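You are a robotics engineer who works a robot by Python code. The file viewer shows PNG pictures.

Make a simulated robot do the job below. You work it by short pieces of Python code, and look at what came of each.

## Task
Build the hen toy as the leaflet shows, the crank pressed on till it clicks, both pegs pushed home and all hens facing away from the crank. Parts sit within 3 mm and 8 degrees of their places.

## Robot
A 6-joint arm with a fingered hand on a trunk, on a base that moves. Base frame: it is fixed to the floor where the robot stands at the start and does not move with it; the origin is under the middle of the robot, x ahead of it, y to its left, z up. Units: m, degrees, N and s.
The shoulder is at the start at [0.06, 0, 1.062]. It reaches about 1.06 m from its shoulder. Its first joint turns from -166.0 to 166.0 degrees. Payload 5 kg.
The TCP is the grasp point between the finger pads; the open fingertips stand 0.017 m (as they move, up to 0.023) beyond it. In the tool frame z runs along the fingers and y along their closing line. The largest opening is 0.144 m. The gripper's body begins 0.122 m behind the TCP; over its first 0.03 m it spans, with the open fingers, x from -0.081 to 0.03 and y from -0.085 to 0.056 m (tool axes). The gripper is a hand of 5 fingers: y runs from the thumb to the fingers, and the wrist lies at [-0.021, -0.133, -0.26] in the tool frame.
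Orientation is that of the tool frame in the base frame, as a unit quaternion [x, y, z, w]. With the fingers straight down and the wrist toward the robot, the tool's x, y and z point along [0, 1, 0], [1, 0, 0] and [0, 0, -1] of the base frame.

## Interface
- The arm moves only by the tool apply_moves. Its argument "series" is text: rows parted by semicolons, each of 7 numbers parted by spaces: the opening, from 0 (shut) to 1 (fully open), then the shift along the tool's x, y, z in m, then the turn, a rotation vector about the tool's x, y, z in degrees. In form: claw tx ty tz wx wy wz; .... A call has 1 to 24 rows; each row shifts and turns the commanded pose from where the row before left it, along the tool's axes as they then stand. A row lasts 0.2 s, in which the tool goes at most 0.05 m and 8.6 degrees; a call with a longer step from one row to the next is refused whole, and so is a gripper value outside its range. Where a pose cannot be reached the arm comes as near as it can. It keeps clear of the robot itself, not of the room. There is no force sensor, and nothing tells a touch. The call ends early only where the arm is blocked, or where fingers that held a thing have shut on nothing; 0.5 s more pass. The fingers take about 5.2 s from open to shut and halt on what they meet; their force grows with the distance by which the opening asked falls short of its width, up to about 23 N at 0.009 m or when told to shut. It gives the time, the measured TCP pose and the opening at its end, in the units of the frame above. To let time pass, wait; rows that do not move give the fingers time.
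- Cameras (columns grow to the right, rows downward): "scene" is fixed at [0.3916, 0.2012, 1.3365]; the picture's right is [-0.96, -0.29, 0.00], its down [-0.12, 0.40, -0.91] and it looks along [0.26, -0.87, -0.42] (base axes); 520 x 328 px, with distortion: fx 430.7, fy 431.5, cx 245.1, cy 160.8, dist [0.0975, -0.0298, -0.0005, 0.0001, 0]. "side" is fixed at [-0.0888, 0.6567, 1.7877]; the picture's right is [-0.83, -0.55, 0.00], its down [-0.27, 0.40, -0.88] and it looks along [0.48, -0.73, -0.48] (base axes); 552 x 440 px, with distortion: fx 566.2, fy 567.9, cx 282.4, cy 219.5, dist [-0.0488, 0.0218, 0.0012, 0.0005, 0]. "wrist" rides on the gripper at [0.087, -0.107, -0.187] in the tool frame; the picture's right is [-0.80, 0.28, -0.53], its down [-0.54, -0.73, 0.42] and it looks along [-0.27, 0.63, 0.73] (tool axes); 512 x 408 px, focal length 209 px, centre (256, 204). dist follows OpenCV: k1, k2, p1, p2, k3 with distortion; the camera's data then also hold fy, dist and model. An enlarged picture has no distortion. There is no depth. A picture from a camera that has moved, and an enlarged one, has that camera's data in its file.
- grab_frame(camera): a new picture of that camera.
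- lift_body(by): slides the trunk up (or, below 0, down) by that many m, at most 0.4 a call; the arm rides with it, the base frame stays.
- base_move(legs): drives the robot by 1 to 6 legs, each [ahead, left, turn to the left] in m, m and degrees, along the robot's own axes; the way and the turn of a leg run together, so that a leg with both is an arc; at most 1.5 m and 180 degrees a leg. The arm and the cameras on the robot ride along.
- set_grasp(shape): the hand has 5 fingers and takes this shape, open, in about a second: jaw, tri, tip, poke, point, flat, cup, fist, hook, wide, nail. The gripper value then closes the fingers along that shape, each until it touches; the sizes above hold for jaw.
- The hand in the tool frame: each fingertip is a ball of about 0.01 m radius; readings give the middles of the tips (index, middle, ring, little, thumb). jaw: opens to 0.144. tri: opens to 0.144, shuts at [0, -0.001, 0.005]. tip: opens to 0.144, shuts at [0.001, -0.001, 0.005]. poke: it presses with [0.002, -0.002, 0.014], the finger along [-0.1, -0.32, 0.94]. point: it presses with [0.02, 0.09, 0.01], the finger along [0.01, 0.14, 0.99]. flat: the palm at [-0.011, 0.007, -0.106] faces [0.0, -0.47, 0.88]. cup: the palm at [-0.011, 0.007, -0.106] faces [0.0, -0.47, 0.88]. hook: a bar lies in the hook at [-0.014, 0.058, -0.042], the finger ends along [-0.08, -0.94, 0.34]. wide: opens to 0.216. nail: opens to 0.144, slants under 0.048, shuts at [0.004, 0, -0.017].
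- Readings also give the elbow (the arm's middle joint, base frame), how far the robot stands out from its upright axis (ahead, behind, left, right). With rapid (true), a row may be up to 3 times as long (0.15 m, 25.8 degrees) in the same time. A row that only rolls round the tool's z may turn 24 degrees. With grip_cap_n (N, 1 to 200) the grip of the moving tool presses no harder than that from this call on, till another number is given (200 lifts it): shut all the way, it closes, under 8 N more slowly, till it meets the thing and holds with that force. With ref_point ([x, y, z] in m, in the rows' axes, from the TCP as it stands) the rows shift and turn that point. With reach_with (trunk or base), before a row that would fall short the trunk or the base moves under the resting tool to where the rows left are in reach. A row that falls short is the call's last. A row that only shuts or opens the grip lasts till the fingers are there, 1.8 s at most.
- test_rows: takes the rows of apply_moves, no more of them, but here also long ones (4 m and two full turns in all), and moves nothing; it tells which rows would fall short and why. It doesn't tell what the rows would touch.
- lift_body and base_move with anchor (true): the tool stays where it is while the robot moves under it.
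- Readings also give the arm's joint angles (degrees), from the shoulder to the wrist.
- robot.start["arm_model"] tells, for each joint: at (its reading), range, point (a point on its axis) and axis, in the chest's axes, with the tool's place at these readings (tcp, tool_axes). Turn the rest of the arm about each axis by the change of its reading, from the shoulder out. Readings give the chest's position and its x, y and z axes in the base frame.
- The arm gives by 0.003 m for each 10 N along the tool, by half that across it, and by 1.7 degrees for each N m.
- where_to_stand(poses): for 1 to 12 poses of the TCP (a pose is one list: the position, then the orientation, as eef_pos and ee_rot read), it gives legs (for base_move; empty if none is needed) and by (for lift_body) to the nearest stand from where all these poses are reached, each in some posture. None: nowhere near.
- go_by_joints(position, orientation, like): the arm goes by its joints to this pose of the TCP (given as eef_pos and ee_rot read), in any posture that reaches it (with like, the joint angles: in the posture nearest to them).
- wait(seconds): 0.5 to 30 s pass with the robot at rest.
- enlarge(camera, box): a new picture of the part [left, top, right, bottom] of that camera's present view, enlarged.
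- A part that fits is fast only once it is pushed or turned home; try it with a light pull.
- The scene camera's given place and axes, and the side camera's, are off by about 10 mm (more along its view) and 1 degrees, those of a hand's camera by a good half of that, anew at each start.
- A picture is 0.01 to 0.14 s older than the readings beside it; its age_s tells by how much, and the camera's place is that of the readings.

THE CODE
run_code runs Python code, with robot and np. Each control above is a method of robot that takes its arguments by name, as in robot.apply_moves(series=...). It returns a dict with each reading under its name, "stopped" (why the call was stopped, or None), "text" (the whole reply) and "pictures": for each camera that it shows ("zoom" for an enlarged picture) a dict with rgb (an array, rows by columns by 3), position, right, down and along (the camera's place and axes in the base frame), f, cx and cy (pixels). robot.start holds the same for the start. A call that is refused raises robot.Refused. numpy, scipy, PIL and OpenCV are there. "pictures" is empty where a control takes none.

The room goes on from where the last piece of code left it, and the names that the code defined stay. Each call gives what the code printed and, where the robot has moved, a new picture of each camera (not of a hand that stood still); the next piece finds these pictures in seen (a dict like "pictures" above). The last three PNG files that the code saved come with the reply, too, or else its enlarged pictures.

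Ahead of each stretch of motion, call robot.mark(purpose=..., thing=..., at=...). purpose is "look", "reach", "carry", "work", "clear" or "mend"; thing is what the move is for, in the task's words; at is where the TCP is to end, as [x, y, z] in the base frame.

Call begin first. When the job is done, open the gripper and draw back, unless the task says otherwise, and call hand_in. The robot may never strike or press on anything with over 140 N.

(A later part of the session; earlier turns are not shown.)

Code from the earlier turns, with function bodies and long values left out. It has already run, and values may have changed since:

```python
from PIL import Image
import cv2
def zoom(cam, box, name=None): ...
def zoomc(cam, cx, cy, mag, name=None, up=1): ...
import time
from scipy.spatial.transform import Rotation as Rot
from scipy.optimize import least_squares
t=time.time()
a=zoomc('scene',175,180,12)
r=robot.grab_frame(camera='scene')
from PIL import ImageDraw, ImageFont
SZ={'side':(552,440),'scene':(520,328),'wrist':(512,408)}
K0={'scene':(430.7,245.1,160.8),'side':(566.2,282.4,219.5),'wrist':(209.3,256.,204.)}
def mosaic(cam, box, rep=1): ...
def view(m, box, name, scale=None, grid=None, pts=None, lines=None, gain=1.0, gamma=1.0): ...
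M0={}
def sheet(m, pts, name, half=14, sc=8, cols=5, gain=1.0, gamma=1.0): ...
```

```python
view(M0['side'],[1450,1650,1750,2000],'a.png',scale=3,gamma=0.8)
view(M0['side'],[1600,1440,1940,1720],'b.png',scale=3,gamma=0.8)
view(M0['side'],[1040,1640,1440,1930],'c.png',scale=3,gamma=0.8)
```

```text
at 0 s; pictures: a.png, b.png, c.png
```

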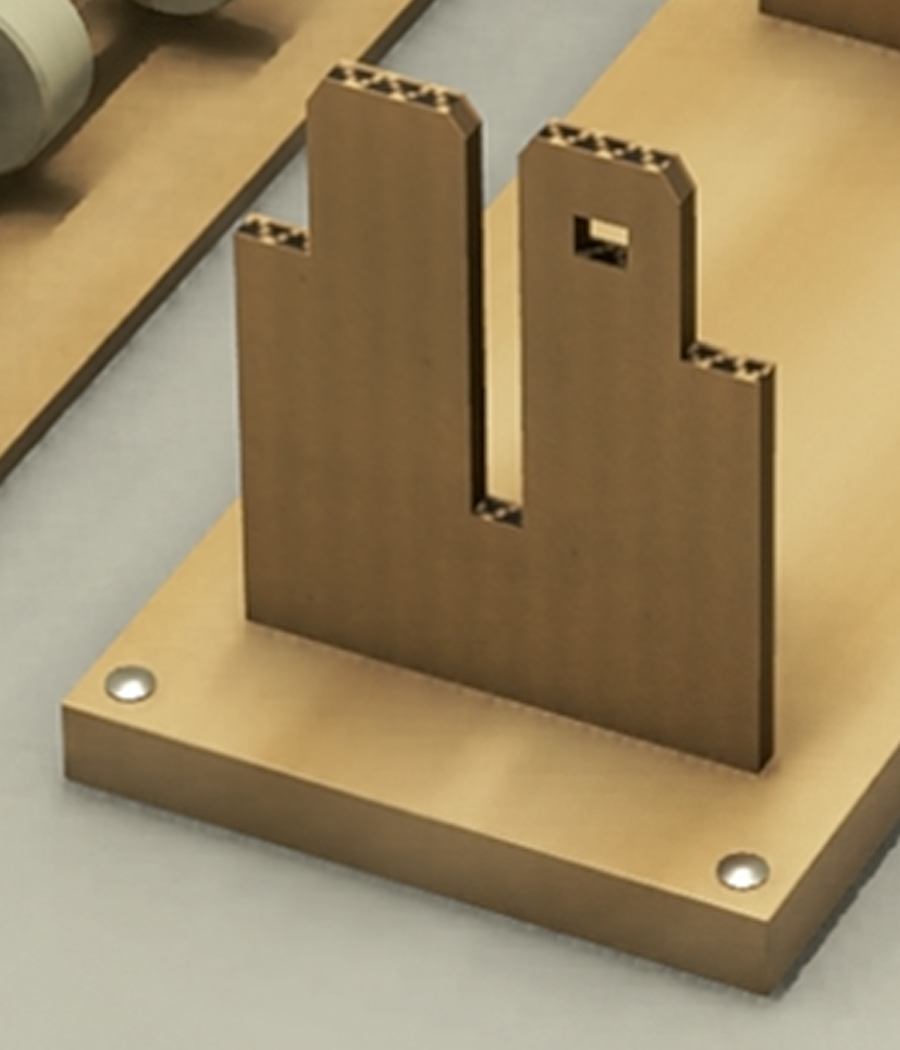

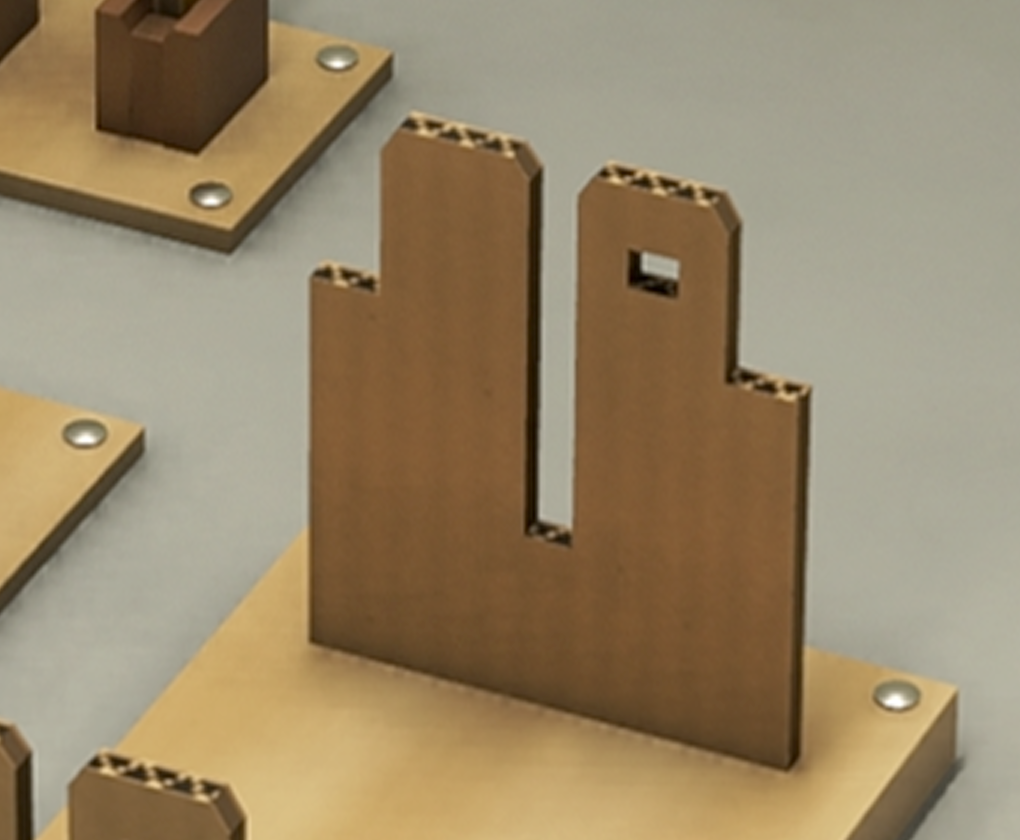

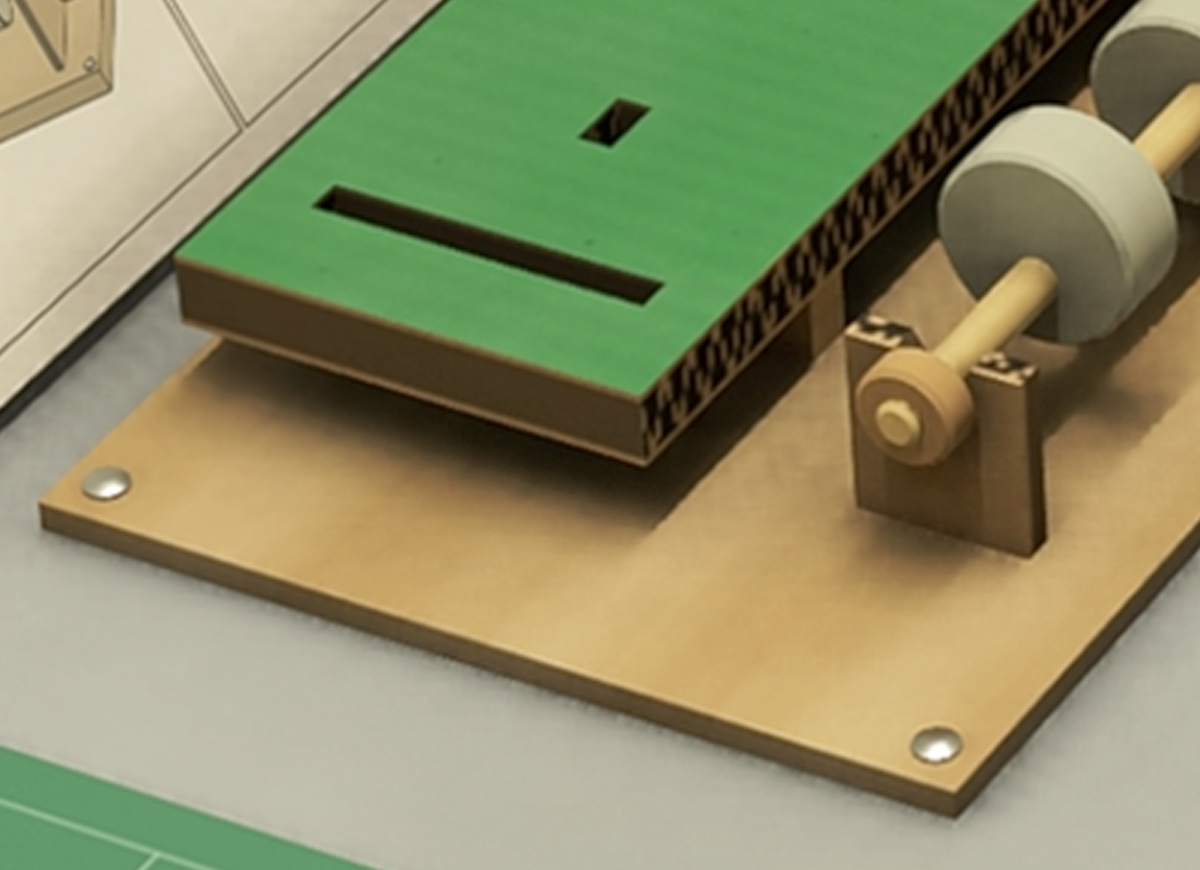

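```python
view(M0['wrist'],[1400,900,1680,1180],'a.png',scale=4,gamma=0.8)
view(M0['wrist'],[1430,710,1850,990],'b.png',scale=3,gamma=0.8)
view(M0['scene'],[700,1120,1240,1480],'c.png',scale=2,gamma=0.8)
```

```text
at 0 s; pictures: a.png, b.png, c.png
```

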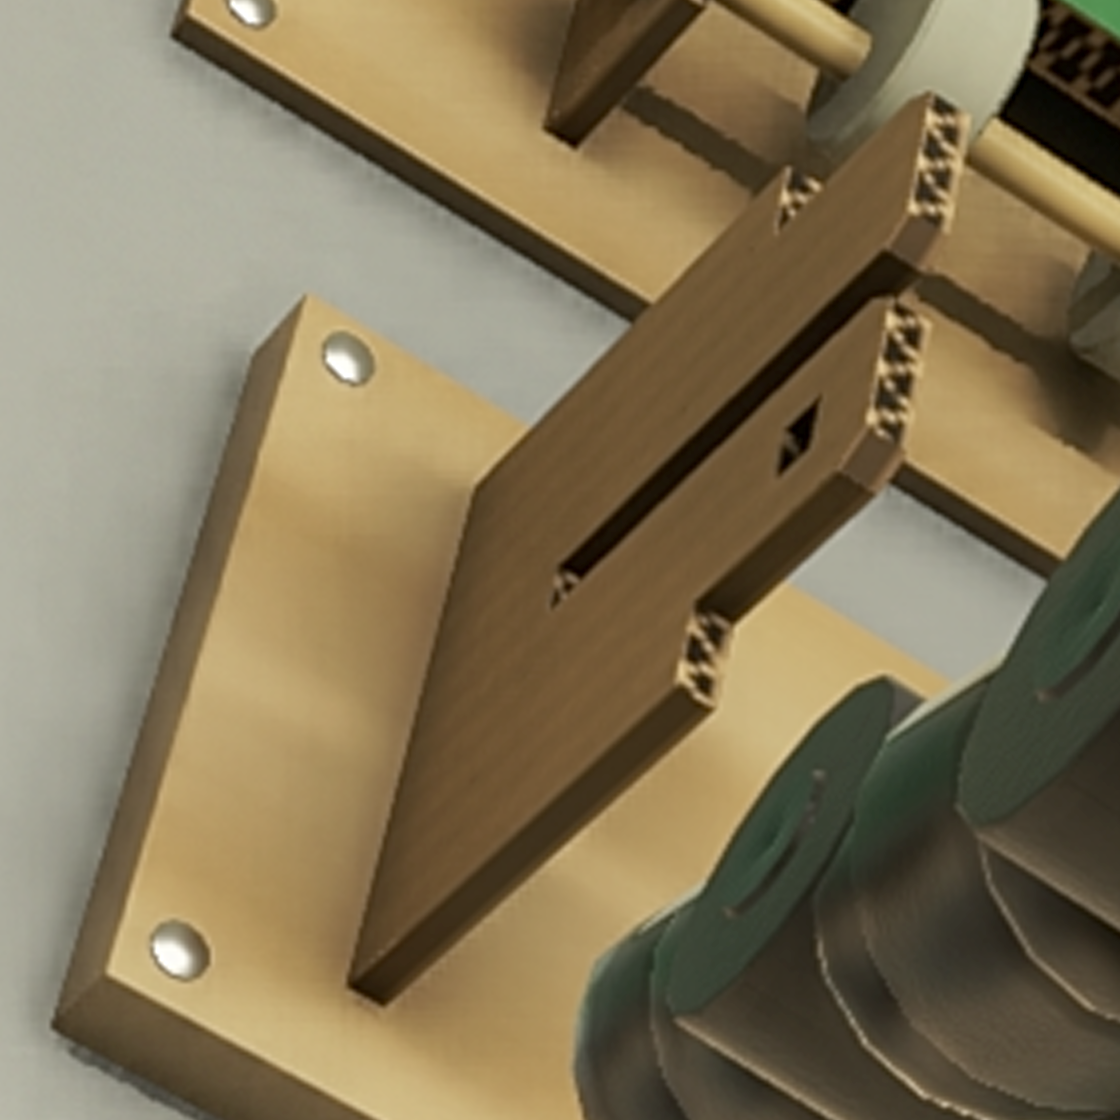

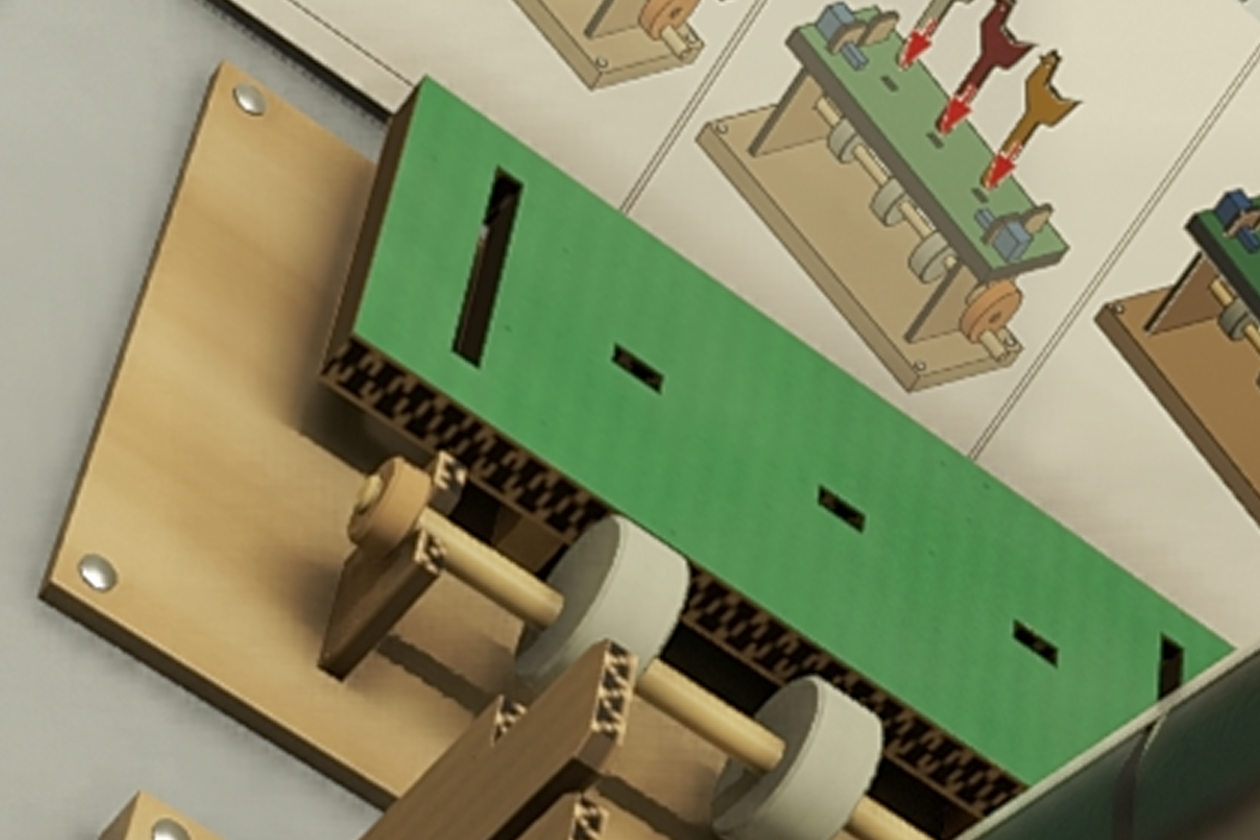

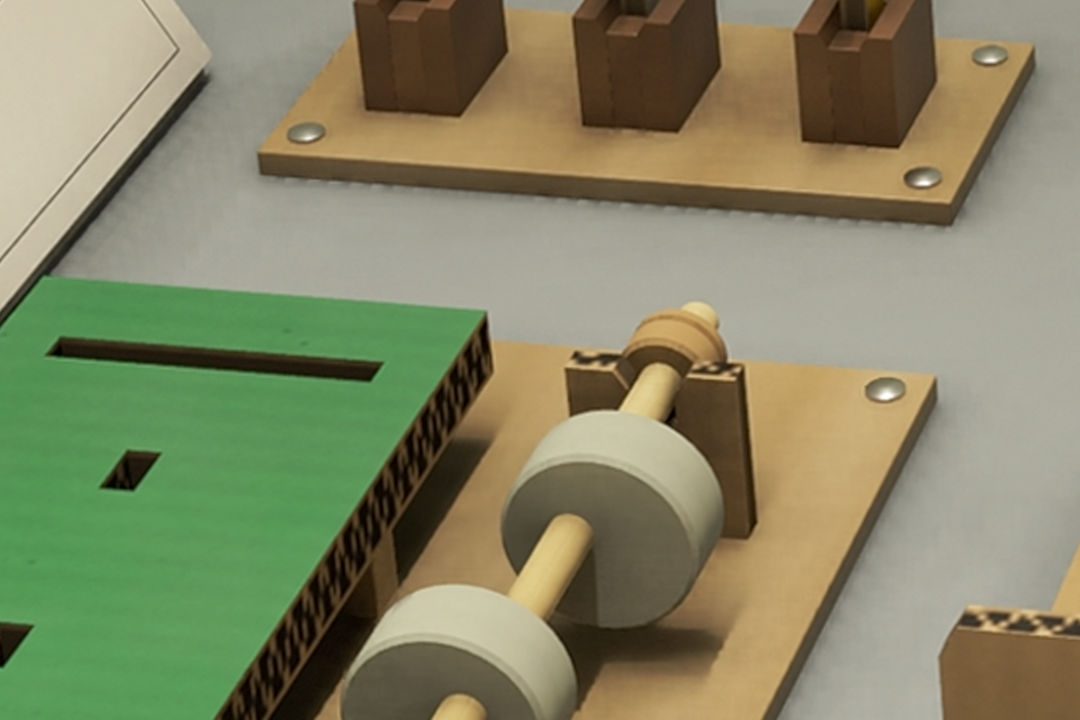

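```python
view(M0['side'],[1280,1400,1680,1660],'a.png',scale=3,gamma=0.8)
M0['sceneH']=mosaic('scene',[370,40,520,210])
view(M0['sceneH'],[2200,240,3120,1260],'b.png',scale=1,gamma=0.6)
M0['sideH']=mosaic('side',[335,180,460,290])
view(M0['sideH'],[2050,1150,2650,1700],'c.png',scale=2,gamma=0.6)
```

```text
at 0 s; pictures: a.png, b.png, c.png
```

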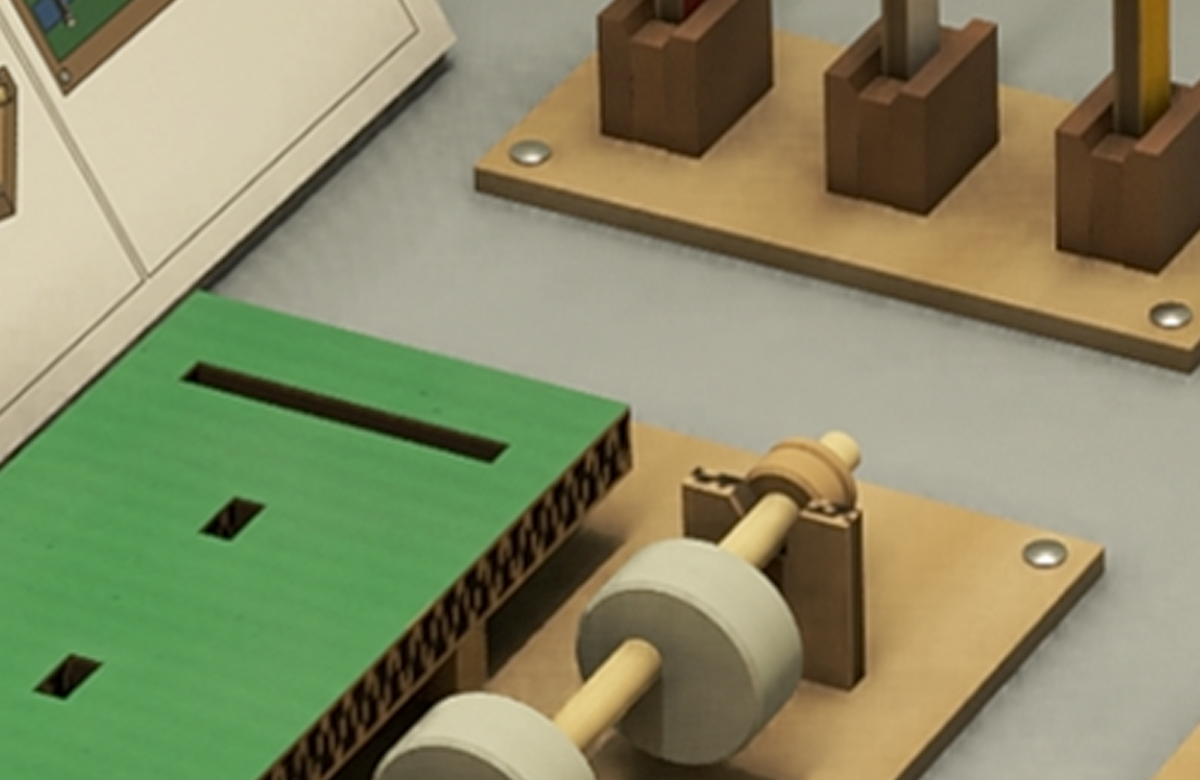

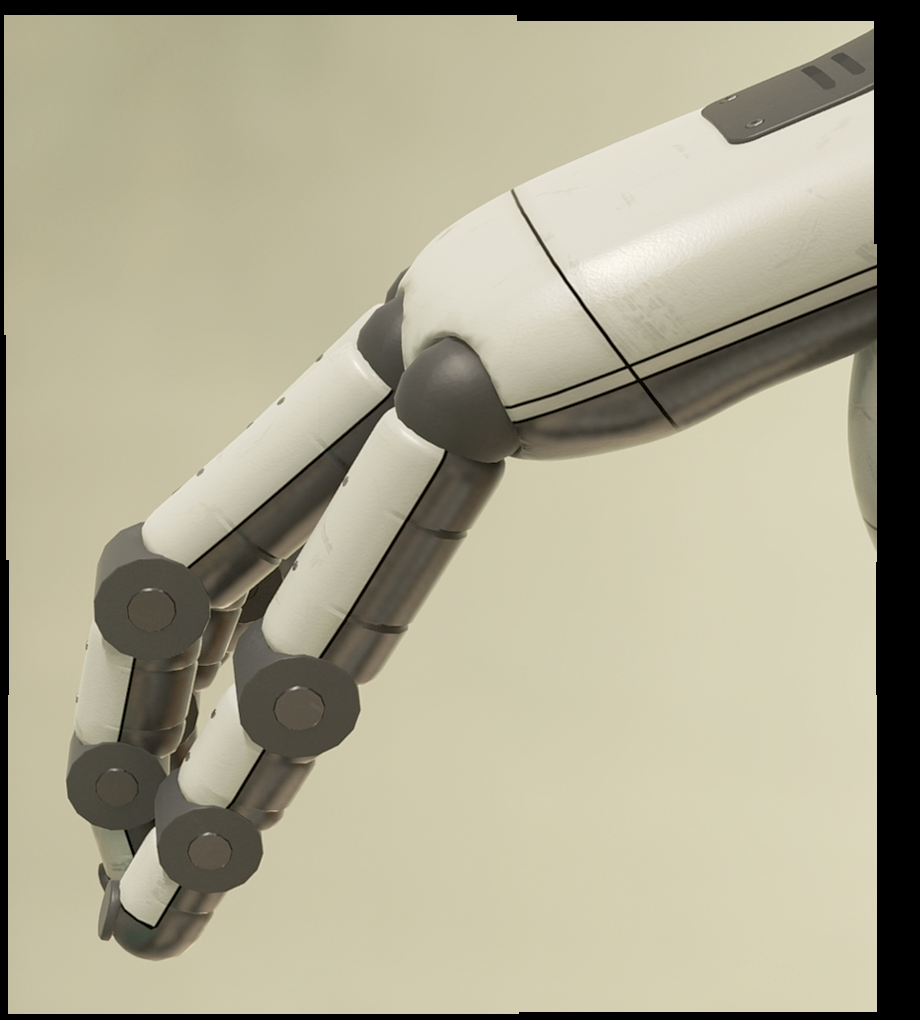

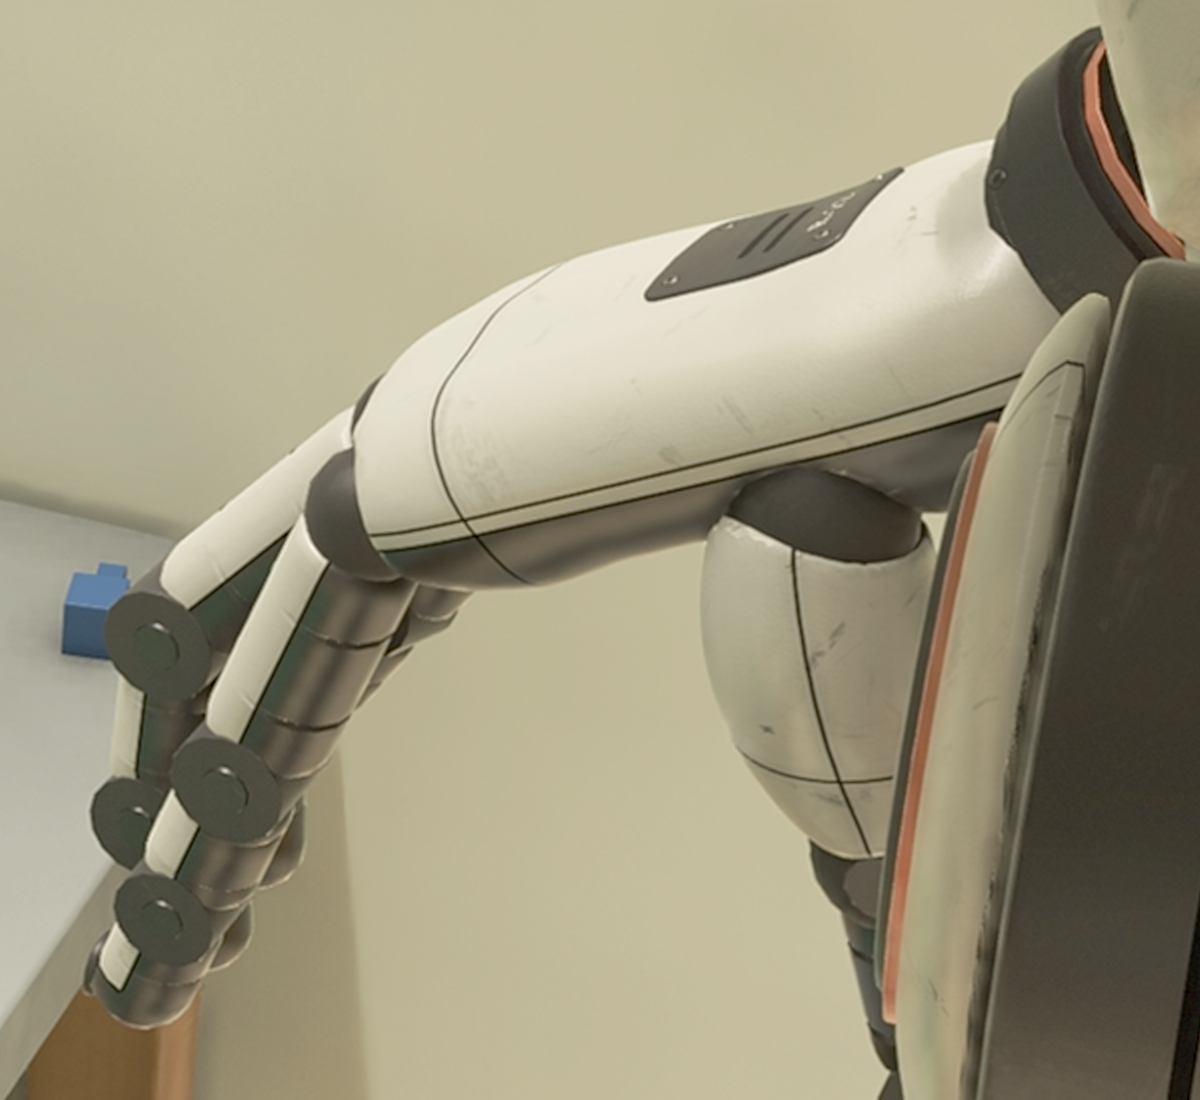

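```python
OBS=[]
def addobs(viewid, org, sc, d, sig=0.5):
    for k,(u,v) in d.items(): OBS.append([viewid,k,org[0]+u/sc,org[1]+v/sc,sig])
addobs('scene',(1040,1400),2,{'FB_nLt':(51,790),'FB_nLb':(57,868),'FB_nRt':(876,877),'FB_nRb':(877,954),
 'W1_botL':(215,658),'W1_botR':(798,718),'W1_shoL':(182,253),'W1_shoR':(791,308),'W1_shiL':(270,260),'W1_shiR':(701,301),'W1_sloL':(466,505),'W1_sloR':(524,509),
 'W1_hTL':(573,165),'W1_hTR':(636,169),'W1_hBL':(575,208),'W1_hBR':(636,213),'s_FnL':(117,751),'s_FnR':(827,828),'W1_topL':(278,69),'W1_topR':(674,101),'W1_chaL':(260,97),'W1_chaR':(695,133),'W1_shoR_b':(797,285)})
addobs('scene',(1240,1090),3,{'W2_botL':(140,889),'W2_botR':(864,948),'W2_shoL':(115,361),'W2_shoR':(863,413),'W2_shiL':(223,368),'W2_shiR':(752,404),'W2_sloL':(457,679),'W2_sloR':(529,684),
 'W2_hTL':(598,231),'W2_hTR':(677,236),'W2_hBL':(600,289),'W2_hBR':(677,294),'FB_fLt':(80,723),'FB_fRt':(1033,799),'s_FfR':(961,821),'W2_shoR_b':(869,389)})
addobs('scene',(320,1480),2,{'T_nLt':(26,643),'T_nLb':(31,671),'T_nRt':(1134,769),'T_nRb':(1137,798),'s_TnL':(101,605),'s_TnR':(1098,718),
 'L_nLt':(152,344),'L_nLb':(167,414),'L_nRt':(706,401),'L_nRb':(717,474),'LS1_nL':(299,264),'LS1_fL':(321,236),'LS1_fR':(707,274),'LS1_nR':(688,303),'LH1_nL':(578,141),'LH1_fL':(613,93),'LH1_fR':(652,95),'LH1_nR':(617,143)})
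addobs('scene',(700,1120),2,{'L_fLt':(45,276),'L_fRt':(487,311),'LS2_nL':(46,356),'LS2_fL':(62,337),'LS2_fR':(384,363),'LS2_nR':(371,382),'LH3_nL':(99,488),'LH3_fL':(127,450),'LH3_fR':(161,452),'LH3_nR':(134,491),
 'T_fRt':(936,376),'s_TfR':(885,389),'R_nLt':(258,152),'R_nLb':(260,174),'R_nRt':(950,205),'R_nRb':(951,224),'R_fRt':(1034,44),'s_RnL':(306,132),'s_RnR':(923,177),'s_RfR':(989,55)})
addobs('side',(1450,1650),3,{'FB_nLt':(62,703),'FB_nLb':(65,779),'FB_nRt':(768,922),'FB_nRb':(768,995),'W1_botL':(247,618),'W1_botR':(759,773),'W1_shoL':(235,236),'W1_shoR':(759,381),'W1_shiL':(309,254),'W1_shiR':(682,359),
 'W1_sloL':(473,516),'W1_sloR':(522,528),'W1_hTL':(574,212),'W1_hTR':(629,224),'W1_hBL':(575,256),'W1_hBR':(628,269),'W1_shoR_b':(774,363),'W1_botR_b':(773,754),'s_FnL':(130,683),'s_FnR':(742,870),'W1_topL':(324,80),'W1_topR':(664,172),'W1_chaL':(307,102),'W1_chaR':(681,204)})
addobs('side',(1600,1440),3,{'W2_botL':(310,641),'W2_botR':(790,771),'W2_shoL':(310,279),'W2_shoR':(798,402),'W2_shiL':(380,295),'W2_shiR':(727,383),'W2_sloL':(526,536),'W2_sloR':(572,548),'W2_hTL':(628,248),'W2_hTR':(680,259),'W2_hBL':(628,288),'W2_hBR':(678,299),
 'FB_fRt':(958,690),'s_FfR':(897,695),'T_fRt':(144,429),'s_TfR':(85,433),'R_nRt':(232,232),'R_nRb':(232,254),'R_fRt':(393,53),'s_RnR':(210,194),'s_RfR':(337,57)})
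addobs('side',(1040,1640),3,{'T_nLt':(39,502),'T_nLb':(42,529),'T_nRt':(956,792),'T_nRb':(957,819),'s_TnL':(106,483),'s_TnR':(936,744),'L_nLt':(176,256),'L_nLb':(182,324),'L_nRt':(642,397),'L_nRb':(645,467),
 'LS1_nL':(312,206),'LS1_fL':(335,184),'LS1_fR':(665,284),'LS1_nR':(643,306),'LH1_nL':(580,137),'LH1_fL':(619,97),'LH1_fR':(652,106),'LH1_nR':(612,147)})
addobs('side',(1280,1400),3,{'L_fLt':(198,290),'L_fRt':(630,406),'LS2_nL':(180,379),'LS2_fL':(199,361),'LS2_fR':(510,445),'LS2_nR':(492,464),'LH3_nL':(200,532),'LH3_fL':(235,497),'LH3_fR':(266,505),'LH3_nR':(231,542),
 'LH2_nL':(33,690),'LH2_fL':(71,654),'LH2_fR':(103,662),'LH2_nR':(66,699),'R_nLt':(474,167),'R_nLb':(476,190),'s_RnL':(530,152)})
addobs('w0',(1400,900),4,{'FB_nLt':(307,294),'FB_nLb':(254,354),'FB_nRt':(106,972),'FB_nRb':(52,1026),'s_FnL':(348,357),'s_FnR':(179,949),'W1_botL':(474,490),'W1_botR':(349,986),'W1_botR_b':(385,1006),'W1_shoL':(789,166),'W1_shoR':(677,685),'W1_shoR_b':(714,707),'W1_shiR':(697,606),
 'W1_sloL':(560,568),'W1_sloR':(550,610),'W1_hTL':(821,396),'W1_hTR':(812,444),'W1_hBL':(789,428),'W1_hBR':(778,477)})
addobs('w0',(1430,710),3,{'T_nLt':(222,62),'T_nRt':(53,580),'T_nRb':(39,596),'s_TnL':(249,99),'s_TnR':(97,572),'L_nLt':(426,75),'L_nRt':(352,332),'L_nRb':(318,378),'LS1_nL':(499,166),'LS1_fL':(523,184),'LS1_fR':(478,368),'LS1_nR':(453,351),
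 'LH1_nL':(617,342),'LH1_fL':(663,374),'LH1_fR':(661,394),'LH1_nR':(612,361),'LH2_nL':(820,484),'LH2_fL':(865,514),'LH2_fR':(864,533),'LH2_nR':(818,503),'LH3_nL':(1015,619),'LH3_fL':(1057,648),'LH3_fR':(1057,667),'LH3_nR':(1013,637),'LS2_nL':(1163,632),'LS2_fL':(1183,646)})
CAM0={'scene':(M0['scene']['pos'],M0['scene']['R']),'side':(M0['side']['pos'],M0['side']['R']),'w0':(M0['wrist']['pos'],M0['wrist']['R'])}
def Kof(v): 
    f,cx,cy=K0['wrist' if v[0]=='w' else v]; return 6*f,6*cx,6*cy
def ray(v,u,w,cams):
    F,CX,CY=Kof(v); p,R=cams[v]; d=R@np.array([(u-CX)/F,(w-CY)/F,1]); return p,d/np.linalg.norm(d)
def proj(v,X,cams):
    F,CX,CY=Kof(v); p,R=cams[v]; c=(np.asarray(X)-p)@R; return np.stack([F*c[...,0]/c[...,2]+CX,F*c[...,1]/c[...,2]+CY],-1)
def tri(obs,cams):
    A=np.zeros((3,3));b=np.zeros(3)
    for v,u,w in obs:
        p,d=ray(v,u,w,cams); Mx=np.eye(3)-np.outer(d,d); A+=Mx;b+=Mx@p
    X=np.linalg.solve(A,b)
    r=least_squares(lambda X:np.concatenate([proj(v,X,cams)-[u,w] for v,u,w in obs]),X)
    return r.x,r.fun
for n in ['FB_nLt','FB_nLb','FB_nRt','FB_fRt','W1_botL','W1_botR','W1_shoR','W1_hTL','W2_botL','W2_shoR','T_nLt','T_nRt','T_fRt','L_nLt','L_nRt','L_fRt','R_nLt','R_nRt','R_fRt']:
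    X,r=tri([(o[0],o[2],o[3]) for o in OBS if o[1]==n],CAM0); print(n,X,np.round(r,1))
print(robot.start['eef_pos'],robot.start['ee_rot'])
```

```text
FB_nLt [ 0.6741 -0.3169  0.8112] [ -9.5 -12.    9.3   7.  -16.4   6.2]
FB_nLb [ 0.6741 -0.3168  0.7967] [ -9.4 -11.9   9.1   7.  -16.5   6.2]
FB_nRt [ 0.5551 -0.3327  0.8132] [-11.  -11.7  11.    5.4 -17.8   5.5]
FB_fRt [ 0.5781 -0.5488  0.8315] [-1.  -5.7  0.1  8. ]
W1_botL [ 0.6624 -0.349   0.8117] [ -9.5 -11.9   9.5   6.9 -15.8   5.7]
W1_botR [ 0.5754 -0.3606  0.813 ] [-10.5 -12.3  10.3   5.8 -17.4   5.5]
W1_shoR [ 0.5762 -0.3618  0.8854] [-10.2 -12.1  10.7   4.6 -16.9   5.8]
W1_hTL [ 0.6066 -0.358   0.906 ] [ -9.6 -12.1  10.1   4.7 -16.3   6. ]
W2_botL [ 0.671  -0.4976  0.8342] [-1.4 -6.8  0.3  9.9]
W2_shoR [ 0.5909 -0.5171  0.8997] [-1.8 -6.1  1.1  9.1]
T_nLt [ 0.8837 -0.263   0.8003] [ -7.4 -12.1   6.6   8.7 -14.9   7.7]
T_nRt [ 0.7154 -0.2859  0.802 ] [ -9.3 -12.4   8.7   7.5 -17.1   7.2]
T_fRt [ 0.7376 -0.5482  0.8233] [-2.2 -7.1  1.6 10.2]
L_nLt [ 0.883  -0.2977  0.8281] [ -7.5 -12.3   6.6   7.6 -15.5   8.4]
L_nRt [ 0.7953 -0.3092  0.8293] [ -8.1 -11.9   7.7   7.2 -15.3   7.3]
L_fRt [ 0.8082 -0.5102  0.8471] [-3.5 -7.4  3.5 11. ]
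R_nLt [ 0.9155 -0.6075  0.8094] [-5.5 -7.6  6.2 11.2]
R_nRt [ 0.7641 -0.616   0.8178] [-3.1 -7.7  2.7 10.8]
R_fRt [ 0.7747 -0.6855  0.8163] [-3.6 -7.6  3.3 10.5]
[0.2807, -0.3286, 1.0774] [0.707, 0.707, 0.0, -0.001]
at 0 s; pictures: none, as the robot has not moved
```

```python
M0['wristT']=mosaic('wrist',[195,270,300,365])
def tool_of(r):
    return np.array(r['eef_pos']),Rot.from_quat(r['ee_rot']).as_matrix()
p0,R0=tool_of(robot.start)
tips=np.array(robot.start['fingertips'])
tw=p0+tips@R0.T
pw=proj('w0',tw,CAM0); print(pw)
def circ(v,X,r,cams,n=48):
    p,R=cams[v]; d=X-p; D=np.linalg.norm(d); d=d/D
    a=np.cross(d,[0,0,1.]);a/=np.linalg.norm(a);b=np.cross(d,a); t=np.linspace(0,2*np.pi,n)
    s=r/D
    return proj(v,p+D*(d*np.sqrt(1-s*s)+s*(np.outer(np.cos(t),a)+np.outer(np.sin(t),b))),cams)
view(M0['wrist'],[1520,1050,1880,1340],'a.png',scale=3,gamma=0.5,lines=[circ('w0',X,0.01,CAM0) for X in tw])
view(M0['wristT'],[1200,1800,1600,2150],'b.png',scale=2.5,gamma=0.5,lines=[circ('w0',X,0.01,CAM0) for X in tw])
view(M0['sceneH'],[2250,1000,2500,1250],'c.png',scale=4,gamma=0.6,lines=[circ('scene',X,0.01,CAM0) for X in tw])
print(R0.T@(CAM0['w0'][0]-p0)); print((R0.T@CAM0['w0'][1]).T)
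```

```text
[[1592.0462 1165.8108]
 [1677.8746 1227.2485]
 [1770.9668 1268.6808]
 [1918.8551 1285.2535]
 [1353.949  1999.0686]]
[ 0.0876 -0.1084 -0.1885]
[[-0.796   0.283  -0.5351]
 [-0.5428 -0.7248  0.4242]
 [-0.2678  0.6281  0.7306]]
at 0 s; pictures: a.png, b.png, c.png
```

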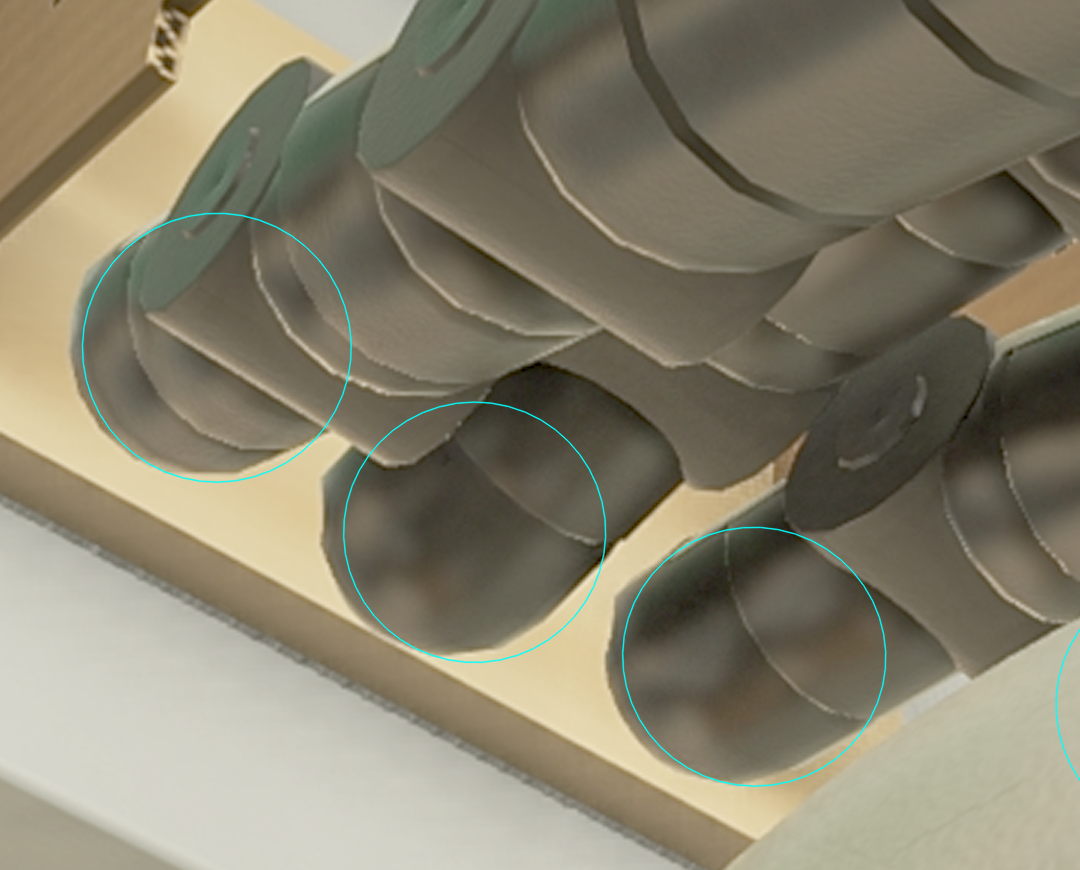

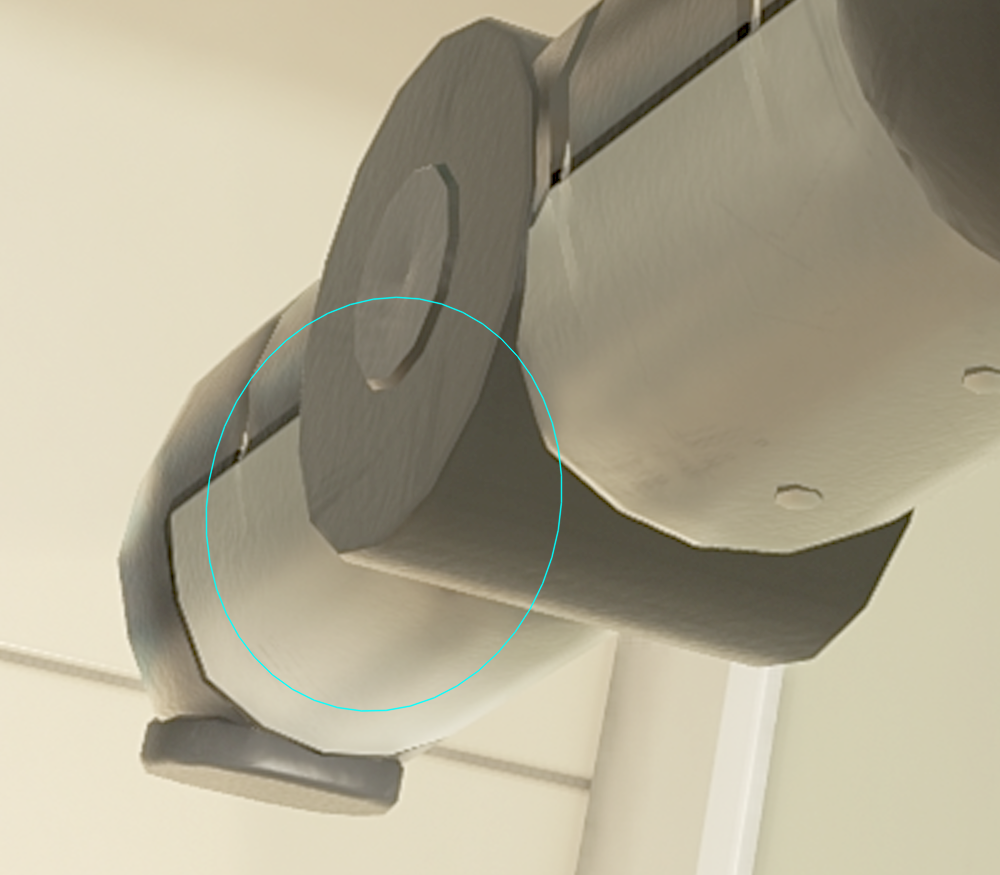

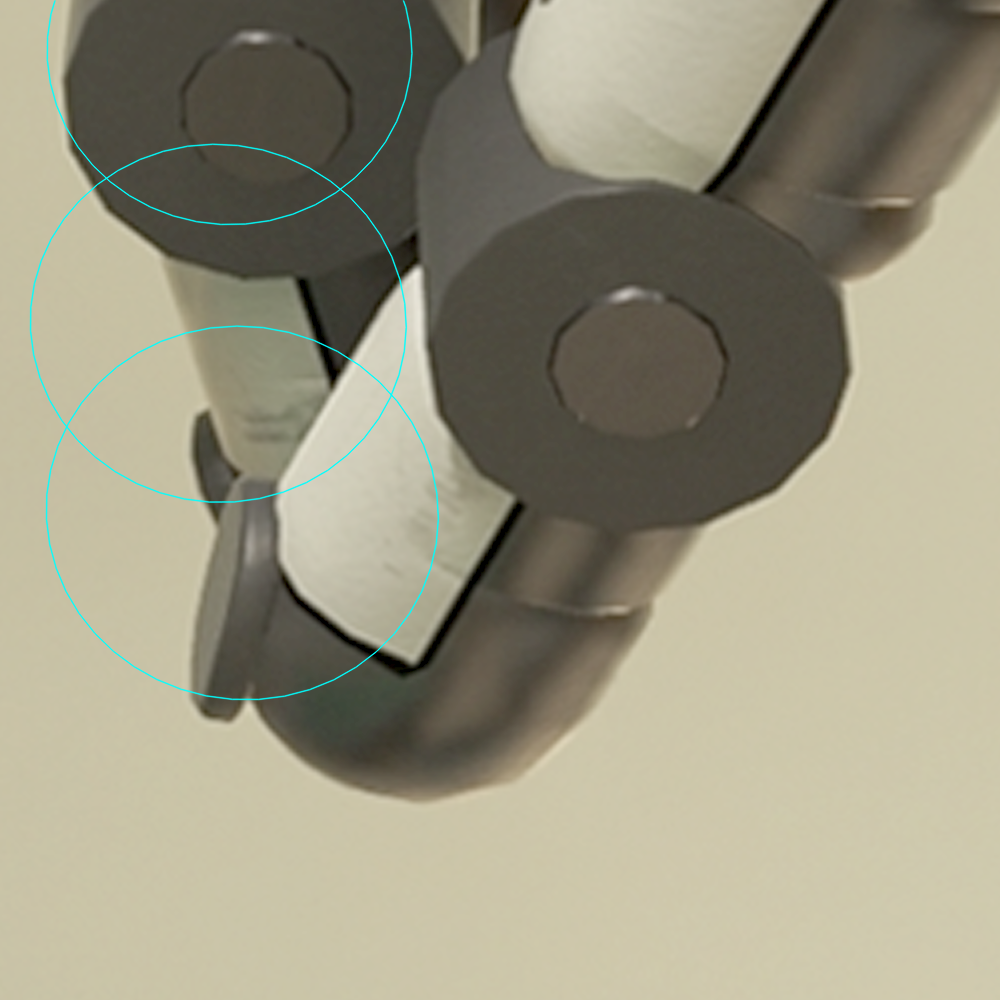

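```python
POSES={0:dict(p=p0,R=R0,tips=tips,wp=CAM0['w0'][0],wR=CAM0['w0'][1])}
addobs('w0',(1520,1050),3,{'tip0@0':(204,338),'tip1@0':(453,524),'tip2@0':(737,652)},sig=2.0)
addobs('w0',(1200,1800),2.5,{'tip4@0':(325,513)},sig=5)
addobs('scene',(2250,1000),4,{'tip0@0':(423,614)},sig=2)
addobs('side',(2050,1150),2,{'tip0@0':(143,980)},sig=2)
addobs('scene',(2200,240),1,{'H_xu@0':(629,367),'H_xl@0':(639,380),'H_s1@0':(755,123),'H_s2@0':(729,99)},sig=1.0)
addobs('side',(2050,1150),2,{'H_xu@0':(464,519),'H_xl@0':(474,536),'H_s1@0':(671,280),'H_s2@0':(729,226)},sig=0.8)
P={};PRI={}
def par(n,v,s=None,mu=None):
    P[n]=float(v); PRI[n]=(float(v if mu is None else mu), s if s else 0.2)
for c,sp,sr in(('scene',0.010,1.0),('side',0.010,1.0),('he',0.006,0.6)):
    for a in 'xyz': par(f'{c}_t{a}',0,sp); par(f'{c}_r{a}',0,np.radians(sr))
for c in('scene','side','wrist'): par(f'{c}_f',0,0.002)
for n,v in dict(zt=0.80,Fx=0.63,Fy=-0.44,Fa=0.13,bw=0.06,bl=0.115,bh=0.015,wy=0.082,wo=0,wt=0.006,ww=0.044,hs=0.087,tw=0.032,ht=0.12,ch=0.003,sw=0.004,hb=0.045,hx0=-0.012,hx1=-0.021,hz0=0.10,hz1=0.108,
   Tx=0.82,Ty=-0.41,Ta=0.13,Tw=0.085,Tl=0.14,Th=0.005,Lx=0.85,Ly=-0.41,La=0.13,Lw=0.044,Ll=0.105,Lz=0.03,Lt=0.012,LSy=0.082,LSw=0.033,LSl=0.004,LHy=0.048,LHw=0.003,LHl=0.006,
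   Rx=0.85,Ry=-0.68,Ra=0.13,Rw=0.075,Rl=0.035,Rh=0.006).items(): par(n,v)
def Rz(a): c,s=np.cos(a),np.sin(a); return np.array([[c,-s,0],[s,c,0],[0,0,1.]])
def loc(P,k,v): return np.array([P[k+'x'],P[k+'y'],P['zt']])+Rz(P[k+'a'])@np.asarray(v,float)
SG={'n':1,'f':-1,'L':1,'R':-1}
def vec(P,n,k='t'): return np.array([P[f'{n}_{k}{a}'] for a in 'xyz'])
HE_p=np.array([0.087,-0.107,-0.187]); HE_R=R0.T@CAM0['w0'][1]
def toolpose(P,i):
    q=POSES[i]; return q['p']+vec(P,f'p{i}'),Rot.from_rotvec(vec(P,f'p{i}','r')).as_matrix()@q['R']
def newpose(i,sp=0.0008,sr=0.15):
    for a in 'xyz': par(f'p{i}_t{a}',0,sp); par(f'p{i}_r{a}',0,np.radians(sr))
newpose(0)
def lidlocal(P,a,b):
    if a=='L': return [SG[b[1]]*P['Lw'],SG[b[0]]*P['Ll'],0 if b[2]=='t' else -P['Lt']]
    if a[:2]=='LS': return [SG[b[1]]*P['LSw'],(1 if a[2]=='1' else -1)*P['LSy']+SG[b[0]]*P['LSl'],0]
    if a[:2]=='LH': return [SG[b[1]]*P['LHw'],(2-int(a[2]))*P['LHy']+SG[b[0]]*P['LHl'],0]
def point(P,n,TP=None):
    if '@' in n:
        a,i=n.split('@'); i=int(i); p,R=TP[i] if TP else toolpose(P,i)
        if a[:3]=='tip': return p+R@POSES[i]['tips'][int(a[3])]
        return p+R@vec(P,a)
    if n+'_tx' in P: return vec(P,n)
    a,b=n.split('_')[:2]; back=n.endswith('_b')
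    if a=='FB': return loc(P,'F',[SG[b[1]]*P['bw'],SG[b[0]]*P['bl']+P['wo'],P['bh'] if b[2]=='t' else 0])
    if a in('T','R'): return loc(P,a,[SG[b[1]]*P[a+'w'],SG[b[0]]*P[a+'l'],P[a+'h'] if b[2]=='t' else 0])
    if a[0]=='L': return loc(P,'L',np.array(lidlocal(P,a,b))+[0,0,P['Lz']])
    if a[0]=='W':
        y=(1 if a=='W1' else -1)*P['wy']+(-1 if back else 1)*P['wt']/2; s=SG[b[-1]]
        if b[0]=='h': x=P['hx0'] if s>0 else P['hx1']; z=P['hz1'] if b[1]=='T' else P['hz0']
        else:
            x,z={'bot':(P['ww'],P['bh']),'sho':(P['ww'],P['hs']),'shi':(P['tw'],P['hs']),'slo':(P['sw'],P['hb']),'top':(P['tw']-P['ch'],P['ht']),'cha':(P['tw'],P['ht']-P['cz']),'toi':(P['sw']+P['ch'],P['ht']),'chi':(P['sw'],P['ht']-P['cz'])}[b[:3]]; x*=s
        return loc(P,'F',[x,y,z])
    raise KeyError(n)
par('cz',0.004)
def getcams(P,TP=None):
    C={}
    for c in('scene','side'):
        C[c]=(CAM0[c][0]+vec(P,c),Rot.from_rotvec(vec(P,c,'r')).as_matrix()@CAM0[c][1],1+P[c+'_f'])
    hR=Rot.from_rotvec(vec(P,'he','r')).as_matrix()@HE_R; hp=HE_p+vec(P,'he')
    for i in POSES:
        p,R=TP[i] if TP else toolpose(P,i); C[f'w{i}']=(p+R@hp,R@hR,1+P['wrist_f'])
    return C
def ray(v,u,w,cams):
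    F,CX,CY=Kof(v); p,R=cams[v][:2]; F*=cams[v][2] if len(cams[v])>2 else 1; d=R@np.array([(u-CX)/F,(w-CY)/F,1]); return p,d/np.linalg.norm(d)
def proj(v,X,cams):
    F,CX,CY=Kof(v); p,R=cams[v][:2]; F*=cams[v][2] if len(cams[v])>2 else 1; c=(np.asarray(X)-p)@R; return np.stack([F*c[...,0]/c[...,2]+CX,F*c[...,1]/c[...,2]+CY],-1)
def initfree():
    C=getcams(P)
    for n in sorted(set(o[1] for o in OBS)):
        base=n.split('@')[0]
        if base[:2] in('s_','H_') and base+'_tx' not in P:
            ob=[(o[0],o[2],o[3]) for o in OBS if o[1]==n]
            if len(ob)<2: continue
            X,_=tri(ob,C)
            if '@' in n: p,R=toolpose(P,int(n.split('@')[1])); X=R.T@(X-p)
            for a,x in zip('xyz',X): par(f'{base}_t{a}',x)
def BA(verbose=True,thr=3):
    global C,COV,NAMES
    initfree()
    NAMES=list(P); mu=np.array([PRI[n][0] for n in NAMES]); sg=np.array([PRI[n][1] for n in NAMES])
    pn=sorted(set(o[1] for o in OBS)); pi={n:i for i,n in enumerate(pn)}
    byv={}
    for j,o in enumerate(OBS): byv.setdefault(o[0],[]).append(j)
    uv=np.array([o[2:4] for o in OBS]); so=np.array([o[4] for o in OBS]); idx=np.array([pi[o[1]] for o in OBS])
    def f(x):
        Q=dict(zip(NAMES,x)); TP={i:toolpose(Q,i) for i in POSES}; Cc=getcams(Q,TP); X=np.array([point(Q,n,TP) for n in pn]); r=np.zeros_like(uv)
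        for v,js in byv.items(): r[js]=proj(v,X[idx[js]],Cc)-uv[js]
        r=(r/so[:,None]).ravel(); r=np.sign(r)*np.sqrt(2*4*(np.sqrt(1+r*r/4)-1))
        return np.concatenate([r,(x-mu)/sg])
    s=least_squares(f,np.array([P[n] for n in NAMES]),x_scale=1e-3,method='lm' if False else 'trf',max_nfev=30)
    P.update(zip(NAMES,s.x)); C=getcams(P); COV=np.linalg.inv(s.jac.T@s.jac)
    r=s.fun[:2*len(OBS)].reshape(-1,2)
    if verbose:
        print('rms(sig)',np.sqrt((r**2).mean()))
        for o,e in zip(OBS,r):
            if np.abs(e).max()>thr: print('  out',o[:2],np.round(proj(o[0],point(P,o[1]),C)-o[2:4],1))
def show(names):
    print('  '.join(f"{n}={P[n]*1000:.2f}±{np.sqrt(COV[NAMES.index(n),NAMES.index(n)])*1000:.2f}" for n in names))
t=time.time();BA();print(time.time()-t)
show([n for n in P if n[:2] not in('s_',)])
```

```text
rms(sig) 0.6906884451020877
1.8108010292053223
scene_tx=2.05±2.31  scene_rx=-5.93±0.75  scene_ty=-6.05±2.59  scene_ry=-14.06±0.44  scene_tz=-1.47±1.57  scene_rz=7.39±4.12  side_tx=-11.08±4.69  side_rx=-1.49±0.83  side_ty=0.56±4.93  side_ry=-3.34±0.47  side_tz=6.26±3.58  side_rz=5.19±4.12  he_tx=-2.45±0.97  he_rx=-0.15±2.60  he_ty=0.23±0.90  he_ry=-2.57±2.65  he_tz=0.61±0.97  he_rz=-5.22±3.76  scene_f=-0.26±1.56  side_f=-0.18±1.82  wrist_f=-0.23±1.77  zt=798.43±1.66  Fx=643.07±1.72  Fy=-457.29±1.72  Fa=141.99±4.14  bw=60.25±0.28  bl=125.43±0.58  bh=14.41±0.15  wy=92.54±0.43  wo=0.37±0.15  wt=5.32±0.13  ww=44.20±0.20  hs=87.76±0.43  tw=31.31±0.15  ht=120.95±0.58  ch=3.01±0.11  sw=4.24±0.07  hb=47.71±0.27  hx0=-13.65±0.10  hx1=-22.55±0.13  hz0=101.71±0.49  hz1=109.19±0.52  Tx=832.26±2.45  Ty=-429.87±2.33  Ta=141.50±4.16  Tw=85.43±0.40  Tl=150.42±0.71  Th=5.29±0.14  Lx=867.11±2.61  Ly=-425.07±2.46  La=141.57±4.18  Lw=44.28±0.21  Ll=116.68±0.54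  Lz=33.79±0.27  Lt=13.67±0.15  LSy=92.53±0.43  LSw=31.73±0.16  LSl=3.33±0.06  LHy=54.26±0.26  LHw=3.24±0.05  LHl=6.19±0.06  Rx=872.92±2.99  Ry=-678.63±2.98  Ra=140.47±4.49  Rw=75.32±0.36  Rl=35.04±0.25  Rh=4.97±0.20  p0_tx=0.06±0.80  p0_rx=0.28±2.50  p0_ty=0.04±0.80  p0_ry=-0.52±2.49  p0_tz=-0.03±0.80  p0_rz=-0.89±2.50  cz=4.97±0.15  H_s1_tx=-5.38±1.03  H_s1_ty=-2.12±0.61  H_s1_tz=-162.73±0.88  H_s2_tx=-30.06±1.05  H_s2_ty=-2.19±0.62  H_s2_tz=-162.58±0.88  H_xl_tx=30.12±0.97  H_xl_ty=14.88±0.54  H_xl_tz=-123.44±0.76  H_xu_tx=30.03±0.97  H_xu_ty=16.94±0.54  H_xu_tz=-125.76±0.77
at 0 s; pictures: none, as the robot has not moved
```

```python
for n,v in dict(bw=0.06,bl=0.125,Tw=0.085,Tl=0.15,Rw=0.075).items(): PRI[n]=(v+0.00005,0.0003)
BA(); show(['zt','Fx','Fy','Fa','bl','wy','wt','ww','hs','tw','ht','sw','hb','hx0','hx1','hz0','hz1','Lw','Ll','Lz','Lt','LSw','LSl','LHy','LHw','LHl'])
view(M0['scene'],[850,920,1230,1200],'a.png',scale=3.2,gamma=0.7)
view(M0['side'],[1460,1255,1780,1500],'b.png',scale=3.8,gamma=0.7)
ims=[view(M0['scene'],[1160,1015,1230,1115],None,scale=5,gamma=0.7),view(M0['scene'],[1310,965,1430,1095],None,scale=4,gamma=0.7),view(M0['scene'],[1635,1035,1705,1115],None,scale=5,gamma=0.7),
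view(M0['side'],[1710,1350,1770,1430],None,scale=6,gamma=0.7),view(M0['side'],[1830,1325,1930,1435],None,scale=5,gamma=0.7),view(M0['side'],[2070,1420,2130,1490],None,scale=6,gamma=0.7)]
def paste(ims,pos,name):
    W=max(p[0]+i.width for i,p in zip(ims,pos));H=max(p[1]+i.height for i,p in zip(ims,pos)); o=Image.new('RGB',(W,H))
    for i,p in zip(ims,pos): o.paste(i,p)
    o.save(name)
paste(ims,[(0,0),(370,0),(880,0),(0,530),(370,530),(880,530)],'c.png')
```

```text
rms(sig) 0.6917602517404347
zt=799.29±1.05  Fx=642.19±1.12  Fy=-456.85±1.57  Fa=142.01±4.13  bl=125.08±0.19  wy=92.28±0.14  wt=5.31±0.13  ww=44.08±0.08  hs=87.51±0.19  tw=31.22±0.07  ht=120.59±0.25  sw=4.23±0.07  hb=47.57±0.17  hx0=-13.60±0.08  hx1=-22.48±0.09  hz0=101.41±0.21  hz1=108.87±0.22  Lw=44.15±0.09  Ll=116.35±0.19  Lz=33.70±0.23  Lt=13.63±0.13  LSw=31.64±0.07  LSl=3.32±0.06  LHy=54.11±0.10  LHw=3.23±0.05  LHl=6.17±0.06
at 0 s; pictures: a.png, b.png, c.png
```

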